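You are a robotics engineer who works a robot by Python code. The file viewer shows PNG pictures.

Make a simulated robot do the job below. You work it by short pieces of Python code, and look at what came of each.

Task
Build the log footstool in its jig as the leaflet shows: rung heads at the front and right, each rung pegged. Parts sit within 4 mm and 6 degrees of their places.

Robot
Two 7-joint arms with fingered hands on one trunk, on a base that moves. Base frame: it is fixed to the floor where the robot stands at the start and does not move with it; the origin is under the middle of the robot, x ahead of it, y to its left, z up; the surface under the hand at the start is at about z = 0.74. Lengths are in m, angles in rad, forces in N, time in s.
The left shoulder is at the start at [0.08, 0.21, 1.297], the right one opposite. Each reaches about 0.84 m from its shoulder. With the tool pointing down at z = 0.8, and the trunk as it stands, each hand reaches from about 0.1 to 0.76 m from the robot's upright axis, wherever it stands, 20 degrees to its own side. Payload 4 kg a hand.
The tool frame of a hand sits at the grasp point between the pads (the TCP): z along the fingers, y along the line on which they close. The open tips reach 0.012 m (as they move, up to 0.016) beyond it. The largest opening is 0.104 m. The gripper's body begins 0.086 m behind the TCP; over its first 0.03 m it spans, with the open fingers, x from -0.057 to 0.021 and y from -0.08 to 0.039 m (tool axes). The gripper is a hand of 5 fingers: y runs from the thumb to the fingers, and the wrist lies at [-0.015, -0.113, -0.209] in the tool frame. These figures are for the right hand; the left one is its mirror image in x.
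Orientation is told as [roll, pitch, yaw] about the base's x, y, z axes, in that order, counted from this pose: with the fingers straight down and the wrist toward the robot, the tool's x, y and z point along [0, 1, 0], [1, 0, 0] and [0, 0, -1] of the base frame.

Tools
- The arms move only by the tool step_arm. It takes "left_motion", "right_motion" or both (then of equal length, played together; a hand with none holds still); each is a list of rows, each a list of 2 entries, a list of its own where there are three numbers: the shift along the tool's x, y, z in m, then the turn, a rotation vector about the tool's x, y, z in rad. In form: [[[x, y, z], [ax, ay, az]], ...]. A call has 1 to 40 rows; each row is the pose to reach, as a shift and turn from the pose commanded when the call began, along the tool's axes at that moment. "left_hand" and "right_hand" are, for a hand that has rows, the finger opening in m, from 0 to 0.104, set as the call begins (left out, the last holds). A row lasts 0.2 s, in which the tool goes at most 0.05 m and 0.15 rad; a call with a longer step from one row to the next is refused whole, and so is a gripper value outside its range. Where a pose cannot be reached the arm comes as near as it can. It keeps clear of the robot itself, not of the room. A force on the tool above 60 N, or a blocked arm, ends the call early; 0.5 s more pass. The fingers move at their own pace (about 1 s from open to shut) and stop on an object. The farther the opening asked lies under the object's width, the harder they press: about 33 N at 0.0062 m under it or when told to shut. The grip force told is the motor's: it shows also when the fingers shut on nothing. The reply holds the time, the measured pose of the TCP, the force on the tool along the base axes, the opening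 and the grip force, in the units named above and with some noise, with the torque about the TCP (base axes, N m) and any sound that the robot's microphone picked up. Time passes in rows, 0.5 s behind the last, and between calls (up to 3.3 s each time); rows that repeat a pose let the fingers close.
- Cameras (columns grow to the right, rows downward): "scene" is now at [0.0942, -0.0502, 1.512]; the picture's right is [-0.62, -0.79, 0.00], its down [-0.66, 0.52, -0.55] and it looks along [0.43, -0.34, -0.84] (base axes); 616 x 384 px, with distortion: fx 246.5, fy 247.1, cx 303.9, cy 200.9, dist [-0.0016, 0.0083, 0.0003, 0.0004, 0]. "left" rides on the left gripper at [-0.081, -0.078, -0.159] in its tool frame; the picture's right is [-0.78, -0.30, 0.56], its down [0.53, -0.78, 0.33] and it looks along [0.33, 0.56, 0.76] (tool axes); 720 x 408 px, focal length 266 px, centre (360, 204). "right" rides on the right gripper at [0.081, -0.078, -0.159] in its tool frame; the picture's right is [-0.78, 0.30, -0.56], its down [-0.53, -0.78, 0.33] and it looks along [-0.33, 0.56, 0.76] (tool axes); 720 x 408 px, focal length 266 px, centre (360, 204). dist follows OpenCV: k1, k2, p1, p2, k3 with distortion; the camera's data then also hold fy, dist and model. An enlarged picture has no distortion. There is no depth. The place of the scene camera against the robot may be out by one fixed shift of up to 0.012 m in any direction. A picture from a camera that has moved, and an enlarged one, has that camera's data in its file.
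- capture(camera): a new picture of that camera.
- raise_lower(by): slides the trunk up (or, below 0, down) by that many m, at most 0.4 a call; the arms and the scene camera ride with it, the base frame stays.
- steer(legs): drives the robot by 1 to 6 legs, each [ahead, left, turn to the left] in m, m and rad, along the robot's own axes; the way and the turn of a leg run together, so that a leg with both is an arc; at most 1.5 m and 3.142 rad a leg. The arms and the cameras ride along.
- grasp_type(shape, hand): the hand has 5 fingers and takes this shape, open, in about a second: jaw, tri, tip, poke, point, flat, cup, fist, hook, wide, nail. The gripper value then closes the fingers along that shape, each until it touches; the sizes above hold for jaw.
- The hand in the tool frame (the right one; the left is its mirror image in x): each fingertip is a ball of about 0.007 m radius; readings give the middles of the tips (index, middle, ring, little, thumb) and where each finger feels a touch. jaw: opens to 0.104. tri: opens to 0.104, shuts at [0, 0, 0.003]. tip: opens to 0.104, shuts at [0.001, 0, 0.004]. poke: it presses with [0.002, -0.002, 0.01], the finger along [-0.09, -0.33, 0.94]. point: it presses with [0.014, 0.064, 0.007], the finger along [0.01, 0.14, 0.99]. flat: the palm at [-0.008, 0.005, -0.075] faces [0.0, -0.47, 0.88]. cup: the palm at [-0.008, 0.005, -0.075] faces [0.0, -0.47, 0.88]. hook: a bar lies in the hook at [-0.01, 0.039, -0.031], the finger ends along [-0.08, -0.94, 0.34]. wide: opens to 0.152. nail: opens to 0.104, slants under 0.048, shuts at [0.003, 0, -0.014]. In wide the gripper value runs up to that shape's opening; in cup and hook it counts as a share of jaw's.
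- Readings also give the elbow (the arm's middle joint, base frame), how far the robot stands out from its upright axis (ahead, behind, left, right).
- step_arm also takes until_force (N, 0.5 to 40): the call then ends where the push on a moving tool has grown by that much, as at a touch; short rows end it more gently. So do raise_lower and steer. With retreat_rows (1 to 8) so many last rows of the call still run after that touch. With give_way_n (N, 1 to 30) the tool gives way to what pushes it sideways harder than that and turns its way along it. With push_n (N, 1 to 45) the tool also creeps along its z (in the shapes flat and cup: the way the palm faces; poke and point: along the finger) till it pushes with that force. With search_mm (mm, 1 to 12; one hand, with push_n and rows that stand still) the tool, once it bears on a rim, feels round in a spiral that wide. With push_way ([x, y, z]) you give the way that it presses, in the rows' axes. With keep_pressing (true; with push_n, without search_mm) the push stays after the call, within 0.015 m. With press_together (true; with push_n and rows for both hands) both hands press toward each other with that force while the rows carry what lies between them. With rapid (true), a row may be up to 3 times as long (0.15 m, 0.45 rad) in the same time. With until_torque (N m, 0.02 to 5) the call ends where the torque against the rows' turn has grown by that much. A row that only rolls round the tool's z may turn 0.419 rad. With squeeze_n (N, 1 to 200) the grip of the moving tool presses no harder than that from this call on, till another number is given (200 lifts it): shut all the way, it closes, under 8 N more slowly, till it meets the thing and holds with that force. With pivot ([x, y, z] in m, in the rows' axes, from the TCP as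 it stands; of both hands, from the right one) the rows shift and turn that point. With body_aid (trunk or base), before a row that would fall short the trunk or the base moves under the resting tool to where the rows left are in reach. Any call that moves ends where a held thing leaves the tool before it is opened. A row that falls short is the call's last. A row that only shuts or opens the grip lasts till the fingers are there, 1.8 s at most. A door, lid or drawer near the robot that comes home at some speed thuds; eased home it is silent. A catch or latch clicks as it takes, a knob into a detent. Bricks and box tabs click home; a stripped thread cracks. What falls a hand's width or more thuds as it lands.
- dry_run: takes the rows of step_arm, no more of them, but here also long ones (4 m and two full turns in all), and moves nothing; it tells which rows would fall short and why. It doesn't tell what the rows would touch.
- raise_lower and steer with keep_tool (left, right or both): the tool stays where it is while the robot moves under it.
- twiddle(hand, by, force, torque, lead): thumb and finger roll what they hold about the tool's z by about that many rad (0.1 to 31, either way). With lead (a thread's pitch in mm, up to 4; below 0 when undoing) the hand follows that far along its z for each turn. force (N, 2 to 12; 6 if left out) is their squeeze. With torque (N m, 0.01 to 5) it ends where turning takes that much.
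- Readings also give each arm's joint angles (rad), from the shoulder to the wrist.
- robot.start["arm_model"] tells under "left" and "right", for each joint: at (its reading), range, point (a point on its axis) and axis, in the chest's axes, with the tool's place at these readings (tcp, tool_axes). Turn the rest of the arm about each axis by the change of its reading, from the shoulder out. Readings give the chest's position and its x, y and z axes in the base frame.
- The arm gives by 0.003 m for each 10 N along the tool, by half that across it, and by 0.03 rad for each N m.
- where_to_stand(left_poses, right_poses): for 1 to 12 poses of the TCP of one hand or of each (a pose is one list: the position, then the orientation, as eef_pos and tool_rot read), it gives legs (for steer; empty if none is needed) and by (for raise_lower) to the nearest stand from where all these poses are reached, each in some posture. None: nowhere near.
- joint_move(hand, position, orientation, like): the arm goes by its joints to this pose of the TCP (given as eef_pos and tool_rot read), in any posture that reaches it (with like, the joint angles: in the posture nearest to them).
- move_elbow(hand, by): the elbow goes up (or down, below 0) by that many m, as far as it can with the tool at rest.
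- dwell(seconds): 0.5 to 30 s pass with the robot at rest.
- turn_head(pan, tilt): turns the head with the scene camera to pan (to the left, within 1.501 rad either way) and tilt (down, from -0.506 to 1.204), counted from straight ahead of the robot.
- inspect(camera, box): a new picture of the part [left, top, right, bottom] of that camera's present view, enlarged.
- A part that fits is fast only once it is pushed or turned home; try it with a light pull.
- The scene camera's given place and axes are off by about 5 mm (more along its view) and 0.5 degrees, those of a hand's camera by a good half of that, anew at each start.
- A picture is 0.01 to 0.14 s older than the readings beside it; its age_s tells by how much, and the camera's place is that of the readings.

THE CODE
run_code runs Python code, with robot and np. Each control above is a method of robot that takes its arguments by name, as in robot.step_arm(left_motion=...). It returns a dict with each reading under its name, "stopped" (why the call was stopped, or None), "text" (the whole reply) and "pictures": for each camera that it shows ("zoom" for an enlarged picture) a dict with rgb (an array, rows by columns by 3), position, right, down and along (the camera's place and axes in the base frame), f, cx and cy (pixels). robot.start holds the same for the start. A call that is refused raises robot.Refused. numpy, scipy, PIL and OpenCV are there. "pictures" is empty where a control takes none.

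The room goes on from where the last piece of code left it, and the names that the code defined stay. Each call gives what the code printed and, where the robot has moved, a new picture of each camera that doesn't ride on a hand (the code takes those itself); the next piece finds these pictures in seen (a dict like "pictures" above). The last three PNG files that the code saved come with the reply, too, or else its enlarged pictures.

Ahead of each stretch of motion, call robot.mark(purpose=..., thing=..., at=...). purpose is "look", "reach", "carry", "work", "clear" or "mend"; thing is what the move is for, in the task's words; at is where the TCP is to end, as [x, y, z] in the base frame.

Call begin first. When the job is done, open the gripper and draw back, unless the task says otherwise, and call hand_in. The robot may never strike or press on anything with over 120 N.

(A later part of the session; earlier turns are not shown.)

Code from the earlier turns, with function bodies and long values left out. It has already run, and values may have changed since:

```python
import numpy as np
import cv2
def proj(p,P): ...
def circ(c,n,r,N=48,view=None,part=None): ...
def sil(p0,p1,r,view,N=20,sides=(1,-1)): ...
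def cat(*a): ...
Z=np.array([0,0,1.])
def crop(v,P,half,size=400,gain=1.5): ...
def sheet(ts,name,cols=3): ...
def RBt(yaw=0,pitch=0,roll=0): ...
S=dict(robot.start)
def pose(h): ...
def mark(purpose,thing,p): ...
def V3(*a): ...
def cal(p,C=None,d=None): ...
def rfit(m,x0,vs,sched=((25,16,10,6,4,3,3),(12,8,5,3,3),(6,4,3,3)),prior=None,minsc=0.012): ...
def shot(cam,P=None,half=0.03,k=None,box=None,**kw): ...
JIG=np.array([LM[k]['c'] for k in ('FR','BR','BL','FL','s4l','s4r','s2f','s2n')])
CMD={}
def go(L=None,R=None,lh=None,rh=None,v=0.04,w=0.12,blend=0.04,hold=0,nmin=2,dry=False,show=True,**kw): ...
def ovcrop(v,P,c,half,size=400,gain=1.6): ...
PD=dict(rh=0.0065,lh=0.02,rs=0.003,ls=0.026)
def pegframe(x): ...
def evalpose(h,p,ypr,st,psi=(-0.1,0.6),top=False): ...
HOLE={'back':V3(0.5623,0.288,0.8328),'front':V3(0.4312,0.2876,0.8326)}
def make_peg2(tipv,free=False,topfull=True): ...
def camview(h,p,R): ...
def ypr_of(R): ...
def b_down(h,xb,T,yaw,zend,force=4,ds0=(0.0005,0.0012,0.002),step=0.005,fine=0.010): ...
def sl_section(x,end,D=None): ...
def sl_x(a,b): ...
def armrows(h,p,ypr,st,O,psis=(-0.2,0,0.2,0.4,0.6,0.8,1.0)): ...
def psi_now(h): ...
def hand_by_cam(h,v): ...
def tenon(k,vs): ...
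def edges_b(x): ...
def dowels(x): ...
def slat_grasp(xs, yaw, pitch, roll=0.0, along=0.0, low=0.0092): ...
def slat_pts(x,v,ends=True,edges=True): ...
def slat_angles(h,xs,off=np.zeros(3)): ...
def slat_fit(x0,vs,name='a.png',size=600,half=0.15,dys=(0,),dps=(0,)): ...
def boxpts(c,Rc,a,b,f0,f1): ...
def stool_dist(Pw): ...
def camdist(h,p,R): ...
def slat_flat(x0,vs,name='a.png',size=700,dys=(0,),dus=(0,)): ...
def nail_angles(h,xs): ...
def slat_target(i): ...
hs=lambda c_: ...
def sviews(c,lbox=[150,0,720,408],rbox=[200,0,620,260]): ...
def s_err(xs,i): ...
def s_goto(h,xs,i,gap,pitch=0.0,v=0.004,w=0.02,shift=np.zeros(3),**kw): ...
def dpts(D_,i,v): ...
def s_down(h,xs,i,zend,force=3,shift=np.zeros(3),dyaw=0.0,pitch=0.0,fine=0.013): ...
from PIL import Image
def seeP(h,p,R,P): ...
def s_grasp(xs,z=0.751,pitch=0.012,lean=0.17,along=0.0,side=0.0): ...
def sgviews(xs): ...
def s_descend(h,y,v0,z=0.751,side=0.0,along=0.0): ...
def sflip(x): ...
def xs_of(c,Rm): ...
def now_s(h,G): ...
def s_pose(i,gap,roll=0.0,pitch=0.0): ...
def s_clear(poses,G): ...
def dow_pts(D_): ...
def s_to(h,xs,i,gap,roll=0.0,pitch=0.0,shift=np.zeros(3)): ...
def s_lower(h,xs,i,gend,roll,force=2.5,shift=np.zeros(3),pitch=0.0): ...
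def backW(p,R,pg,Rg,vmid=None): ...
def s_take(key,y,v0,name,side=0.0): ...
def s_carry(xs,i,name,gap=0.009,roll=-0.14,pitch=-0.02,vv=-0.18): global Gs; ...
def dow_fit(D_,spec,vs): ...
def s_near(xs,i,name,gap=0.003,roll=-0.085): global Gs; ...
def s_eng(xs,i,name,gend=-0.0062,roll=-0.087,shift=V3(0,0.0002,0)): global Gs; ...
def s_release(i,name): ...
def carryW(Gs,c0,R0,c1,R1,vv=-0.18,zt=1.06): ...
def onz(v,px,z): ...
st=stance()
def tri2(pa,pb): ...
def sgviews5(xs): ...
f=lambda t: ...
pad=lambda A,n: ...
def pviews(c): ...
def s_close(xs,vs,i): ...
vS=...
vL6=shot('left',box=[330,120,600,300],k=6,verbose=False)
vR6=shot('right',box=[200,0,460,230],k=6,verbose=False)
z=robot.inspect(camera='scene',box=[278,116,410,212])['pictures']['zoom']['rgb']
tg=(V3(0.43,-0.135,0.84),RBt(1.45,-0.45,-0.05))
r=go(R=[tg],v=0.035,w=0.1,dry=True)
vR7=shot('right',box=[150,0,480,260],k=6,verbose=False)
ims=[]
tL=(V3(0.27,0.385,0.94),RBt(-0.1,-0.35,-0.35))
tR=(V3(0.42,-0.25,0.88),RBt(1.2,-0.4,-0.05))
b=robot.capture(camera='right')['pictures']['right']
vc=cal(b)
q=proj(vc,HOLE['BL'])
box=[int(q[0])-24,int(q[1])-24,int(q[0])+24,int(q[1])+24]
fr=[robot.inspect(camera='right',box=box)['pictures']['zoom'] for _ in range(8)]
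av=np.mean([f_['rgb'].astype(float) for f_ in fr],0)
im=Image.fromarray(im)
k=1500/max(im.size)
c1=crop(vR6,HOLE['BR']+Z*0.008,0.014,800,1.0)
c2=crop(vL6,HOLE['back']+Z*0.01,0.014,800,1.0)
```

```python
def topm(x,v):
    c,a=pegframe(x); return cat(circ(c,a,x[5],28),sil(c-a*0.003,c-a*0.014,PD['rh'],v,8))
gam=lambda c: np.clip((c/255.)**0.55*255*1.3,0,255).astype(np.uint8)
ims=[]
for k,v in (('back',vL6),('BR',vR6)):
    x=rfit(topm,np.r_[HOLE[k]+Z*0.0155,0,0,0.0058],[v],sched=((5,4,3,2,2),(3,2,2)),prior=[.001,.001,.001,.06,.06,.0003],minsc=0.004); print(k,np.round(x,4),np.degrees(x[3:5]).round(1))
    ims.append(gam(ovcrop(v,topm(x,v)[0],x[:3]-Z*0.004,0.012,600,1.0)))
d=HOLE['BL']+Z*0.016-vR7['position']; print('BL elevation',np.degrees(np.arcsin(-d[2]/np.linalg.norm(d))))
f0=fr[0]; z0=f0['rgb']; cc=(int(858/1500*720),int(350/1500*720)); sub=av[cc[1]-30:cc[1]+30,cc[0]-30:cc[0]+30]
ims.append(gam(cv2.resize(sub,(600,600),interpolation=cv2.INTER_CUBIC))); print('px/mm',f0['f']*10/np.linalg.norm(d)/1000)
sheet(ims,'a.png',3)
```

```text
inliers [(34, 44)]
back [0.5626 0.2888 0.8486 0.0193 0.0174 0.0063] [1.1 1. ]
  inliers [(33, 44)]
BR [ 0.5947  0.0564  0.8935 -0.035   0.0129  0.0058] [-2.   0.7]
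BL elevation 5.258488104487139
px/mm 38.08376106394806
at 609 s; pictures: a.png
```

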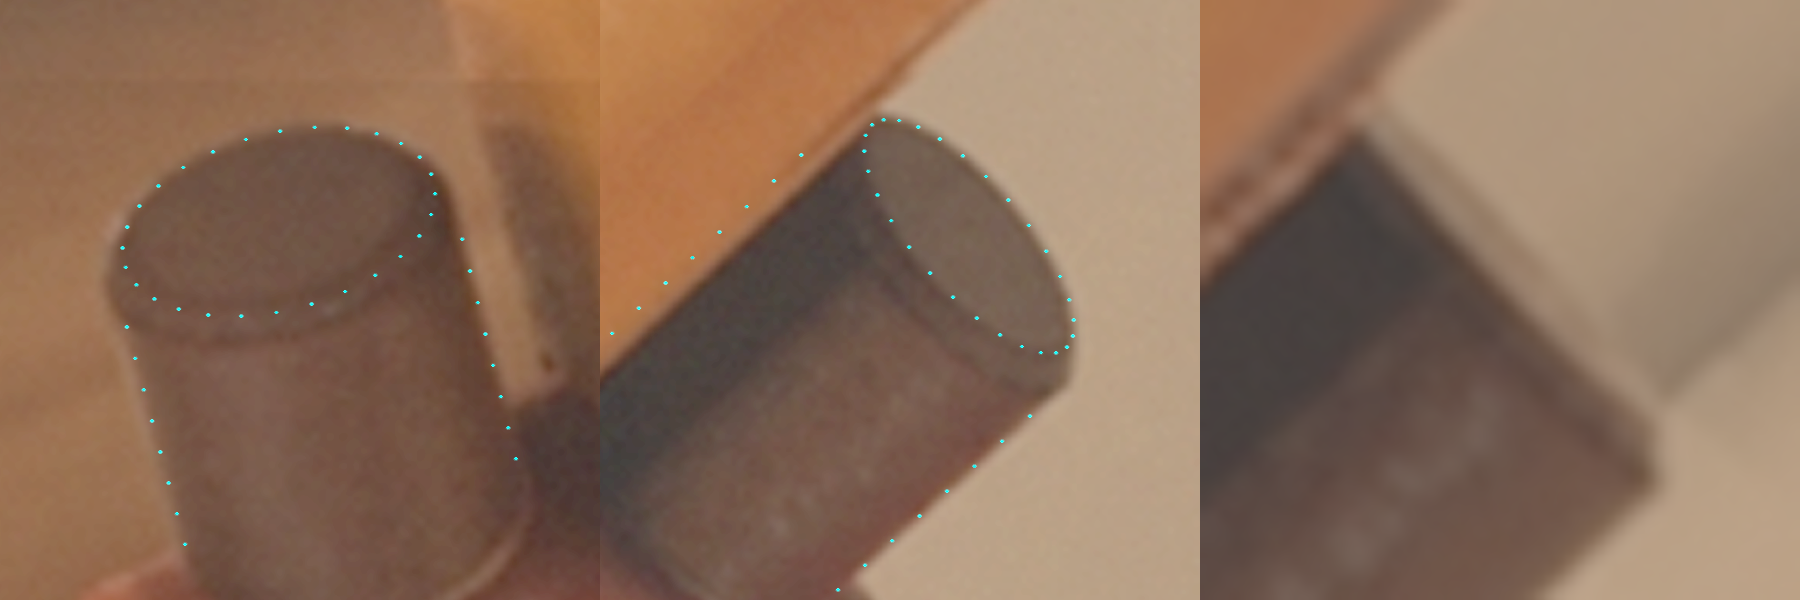

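```python
tR=(V3(0.42,-0.25,0.88),RBt(1.2,-0.4,-0.05)); ok=False
for tL in ((V3(0.285,0.385,0.955),RBt(-0.05,-0.33,-0.35)),(V3(0.29,0.385,0.96),RBt(0.0,-0.33,-0.3)),(V3(0.30,0.39,0.96),RBt(0.0,-0.35,-0.3))):
    r=go(L=[tL],R=[tR],v=0.03,w=0.1,dry=True)
    if 'every row is in reach' in r['text']: ok=True; break
assert ok
mark('clear','footstool',tR[0])
go(L=[tL],R=[tR],v=0.03,w=0.1,lh=0.09,rh=0.09)
vS=shot('scene',np.vstack([JIG,V3(0.38,0.32,1.0),V3(0.62,0.32,1.0),V3(0.62,-0.02,1.0),V3(0.36,-0.02,0.74)]),k=6,verbose=False)
vL=shot('left',box=[200,0,720,408],k=4,verbose=False)
for i in range(5):
    x1=np.r_[slat_target(i)[0]+Z*0.9963,slat_target(i)[1],0,0]; slat_fit(x1,[vS,vL],name=None)
for v,n in ((vS,'a.png'),(vL,'b.png')):
    im=Image.fromarray(np.clip(v['rgb'].astype(float)*1.6,0,255).astype(np.uint8)); im.thumbnail((1300,1000)); im.save(n)
z=robot.inspect(camera='scene',box=[278,116,410,212])['pictures']['zoom']['rgb']; Image.fromarray(np.clip(z*1.4,0,255).astype(np.uint8)).resize((1232,768),Image.LANCZOS).save('c.png')
```

```text
dry 7 rows: every row is in reach
left 
t=611.6  
   l [0.286  0.3853 0.9569] ypr [-0.054 -0.327 -0.351] F [-1.1  0.2  0. ] M [ 0.01 -0.03  0.01] w 0.0928 g 0.0 elb [0.14 0.18 1.06]
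   r [ 0.4204 -0.2497  0.8801] ypr [ 1.204 -0.402 -0.051] F [-0.4  0.6 -0.3] M [-0.   -0.03 -0.02] w 0.0945 g 0.1 elb [ 0.1  -0.27  1.04]
     off target (mm) [1.  0.3 1.9]
     off target (mm) [0.4 0.3 0.1]
slat [0.4061 0.1546 0.9969 1.571  0.0002 0.001 ] [87, 44] moved in hand [-0.0003 -0.0011  0.0006 -0.0057  0.0002  0.001 ]
slat [ 0.4525  0.1547  0.9969  1.5756  0.0005 -0.0025] [86, 46] moved in hand [ 0.0001 -0.001   0.0006 -0.0011  0.0005 -0.0025]
slat [ 0.4985  0.1551  0.997   1.5783 -0.0003 -0.0079] [86, 47] moved in hand [ 0.0001 -0.0005  0.0007  0.0016 -0.0003 -0.0079]
slat [ 0.5446  0.1552  0.997   1.5778 -0.0003 -0.0093] [79, 53] moved in hand [ 0.0002 -0.0004  0.0007  0.0011 -0.0003 -0.0093]
slat [ 0.5904  0.1557  0.997   1.5796 -0.0001 -0.0117] [85, 58] moved in hand [ 0.0001  0.0001  0.0007  0.0028 -0.0001 -0.0117]
at 612 s; pictures: scene, a.png, b.png, c.png
```

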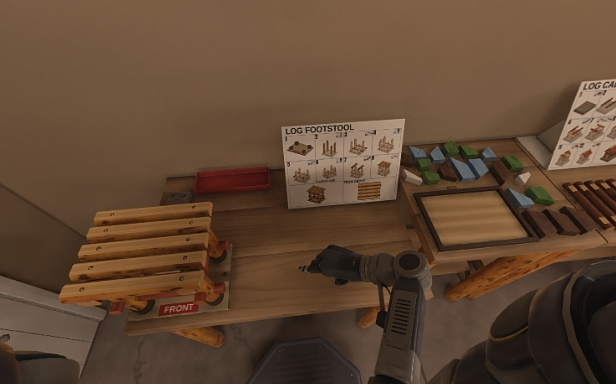

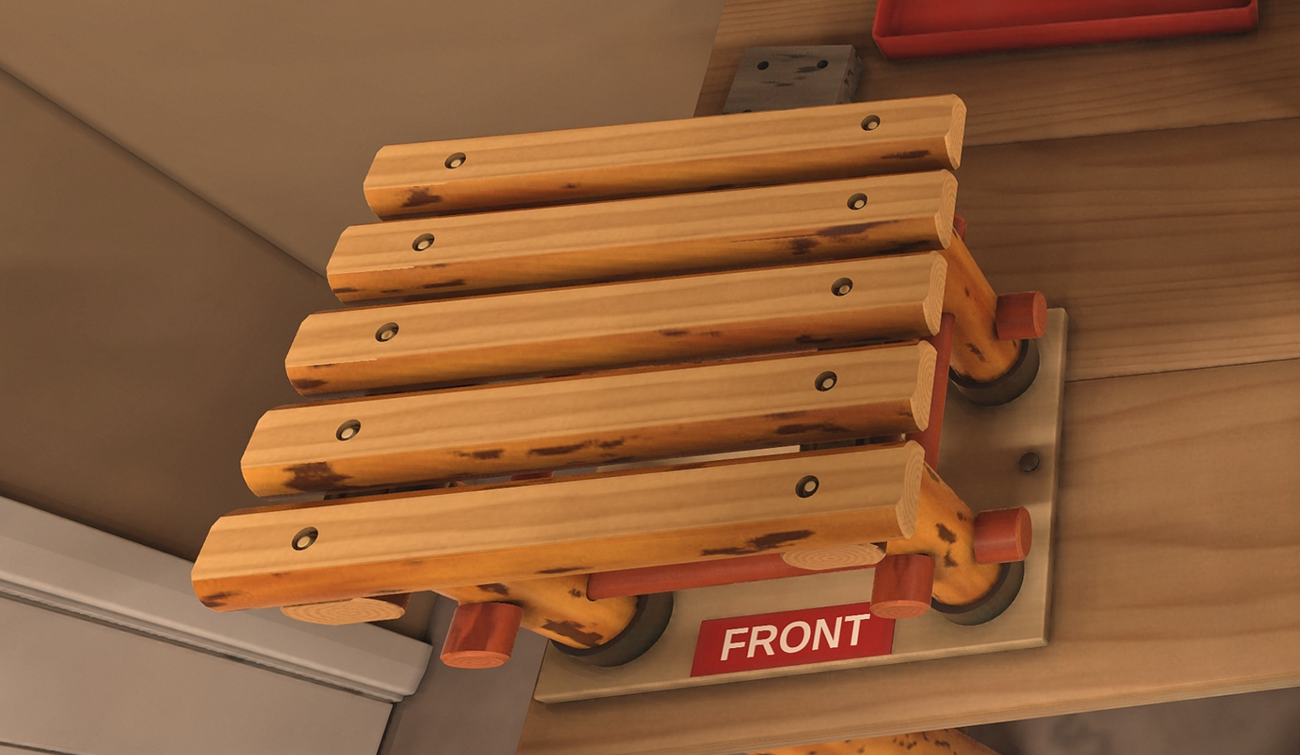

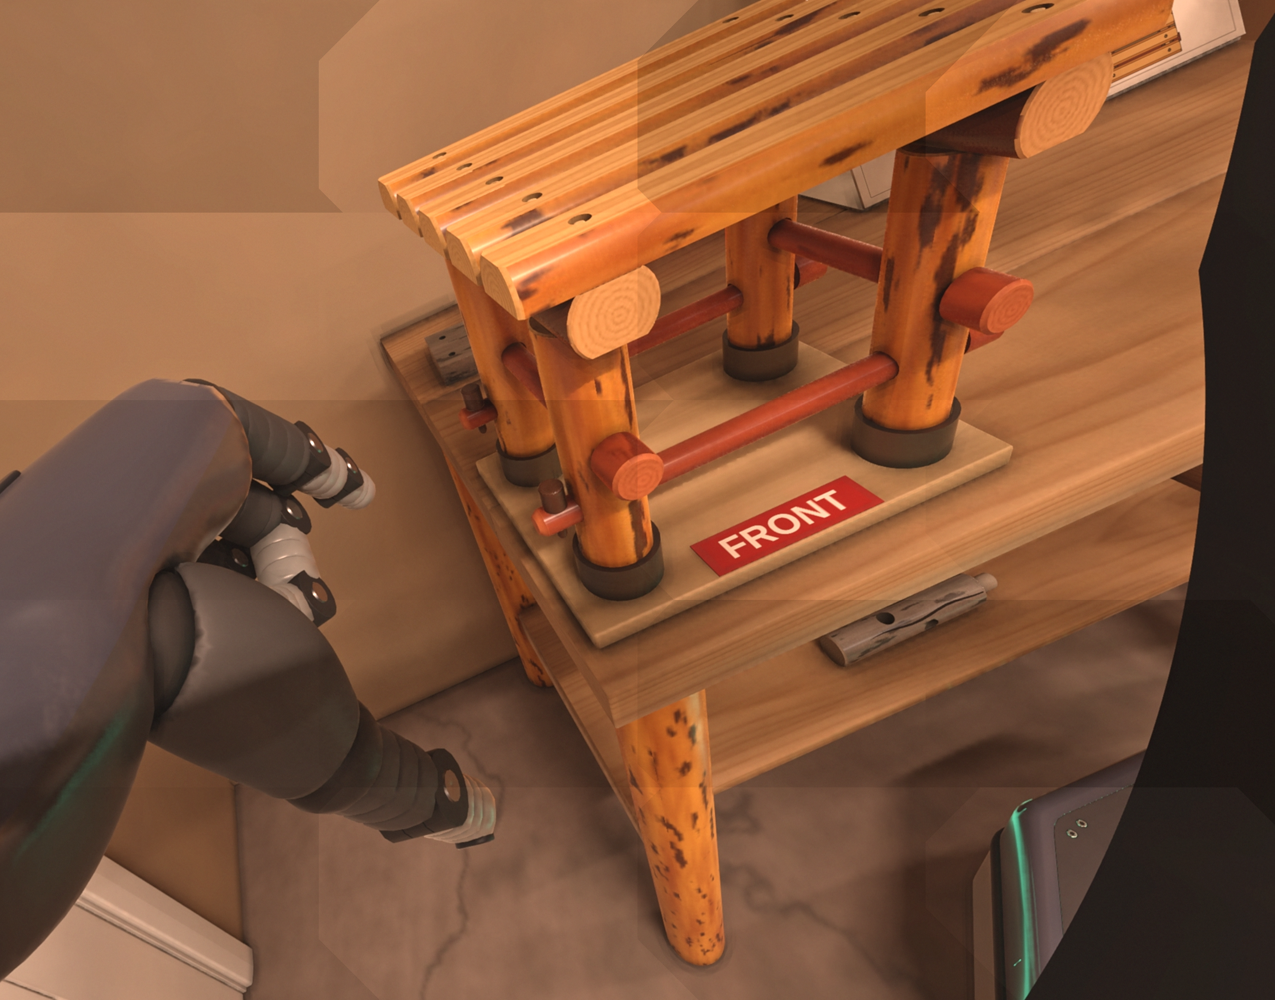

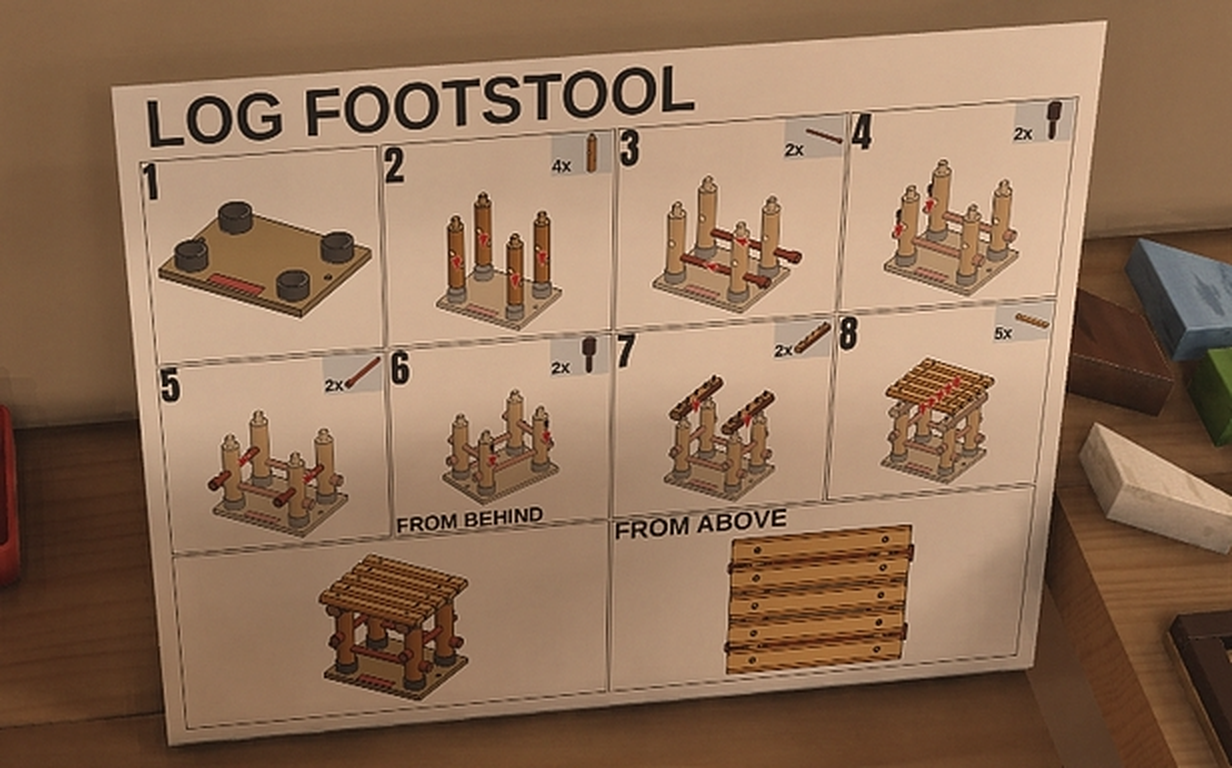

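Request:
hand_in()

```text
Handed in.
```

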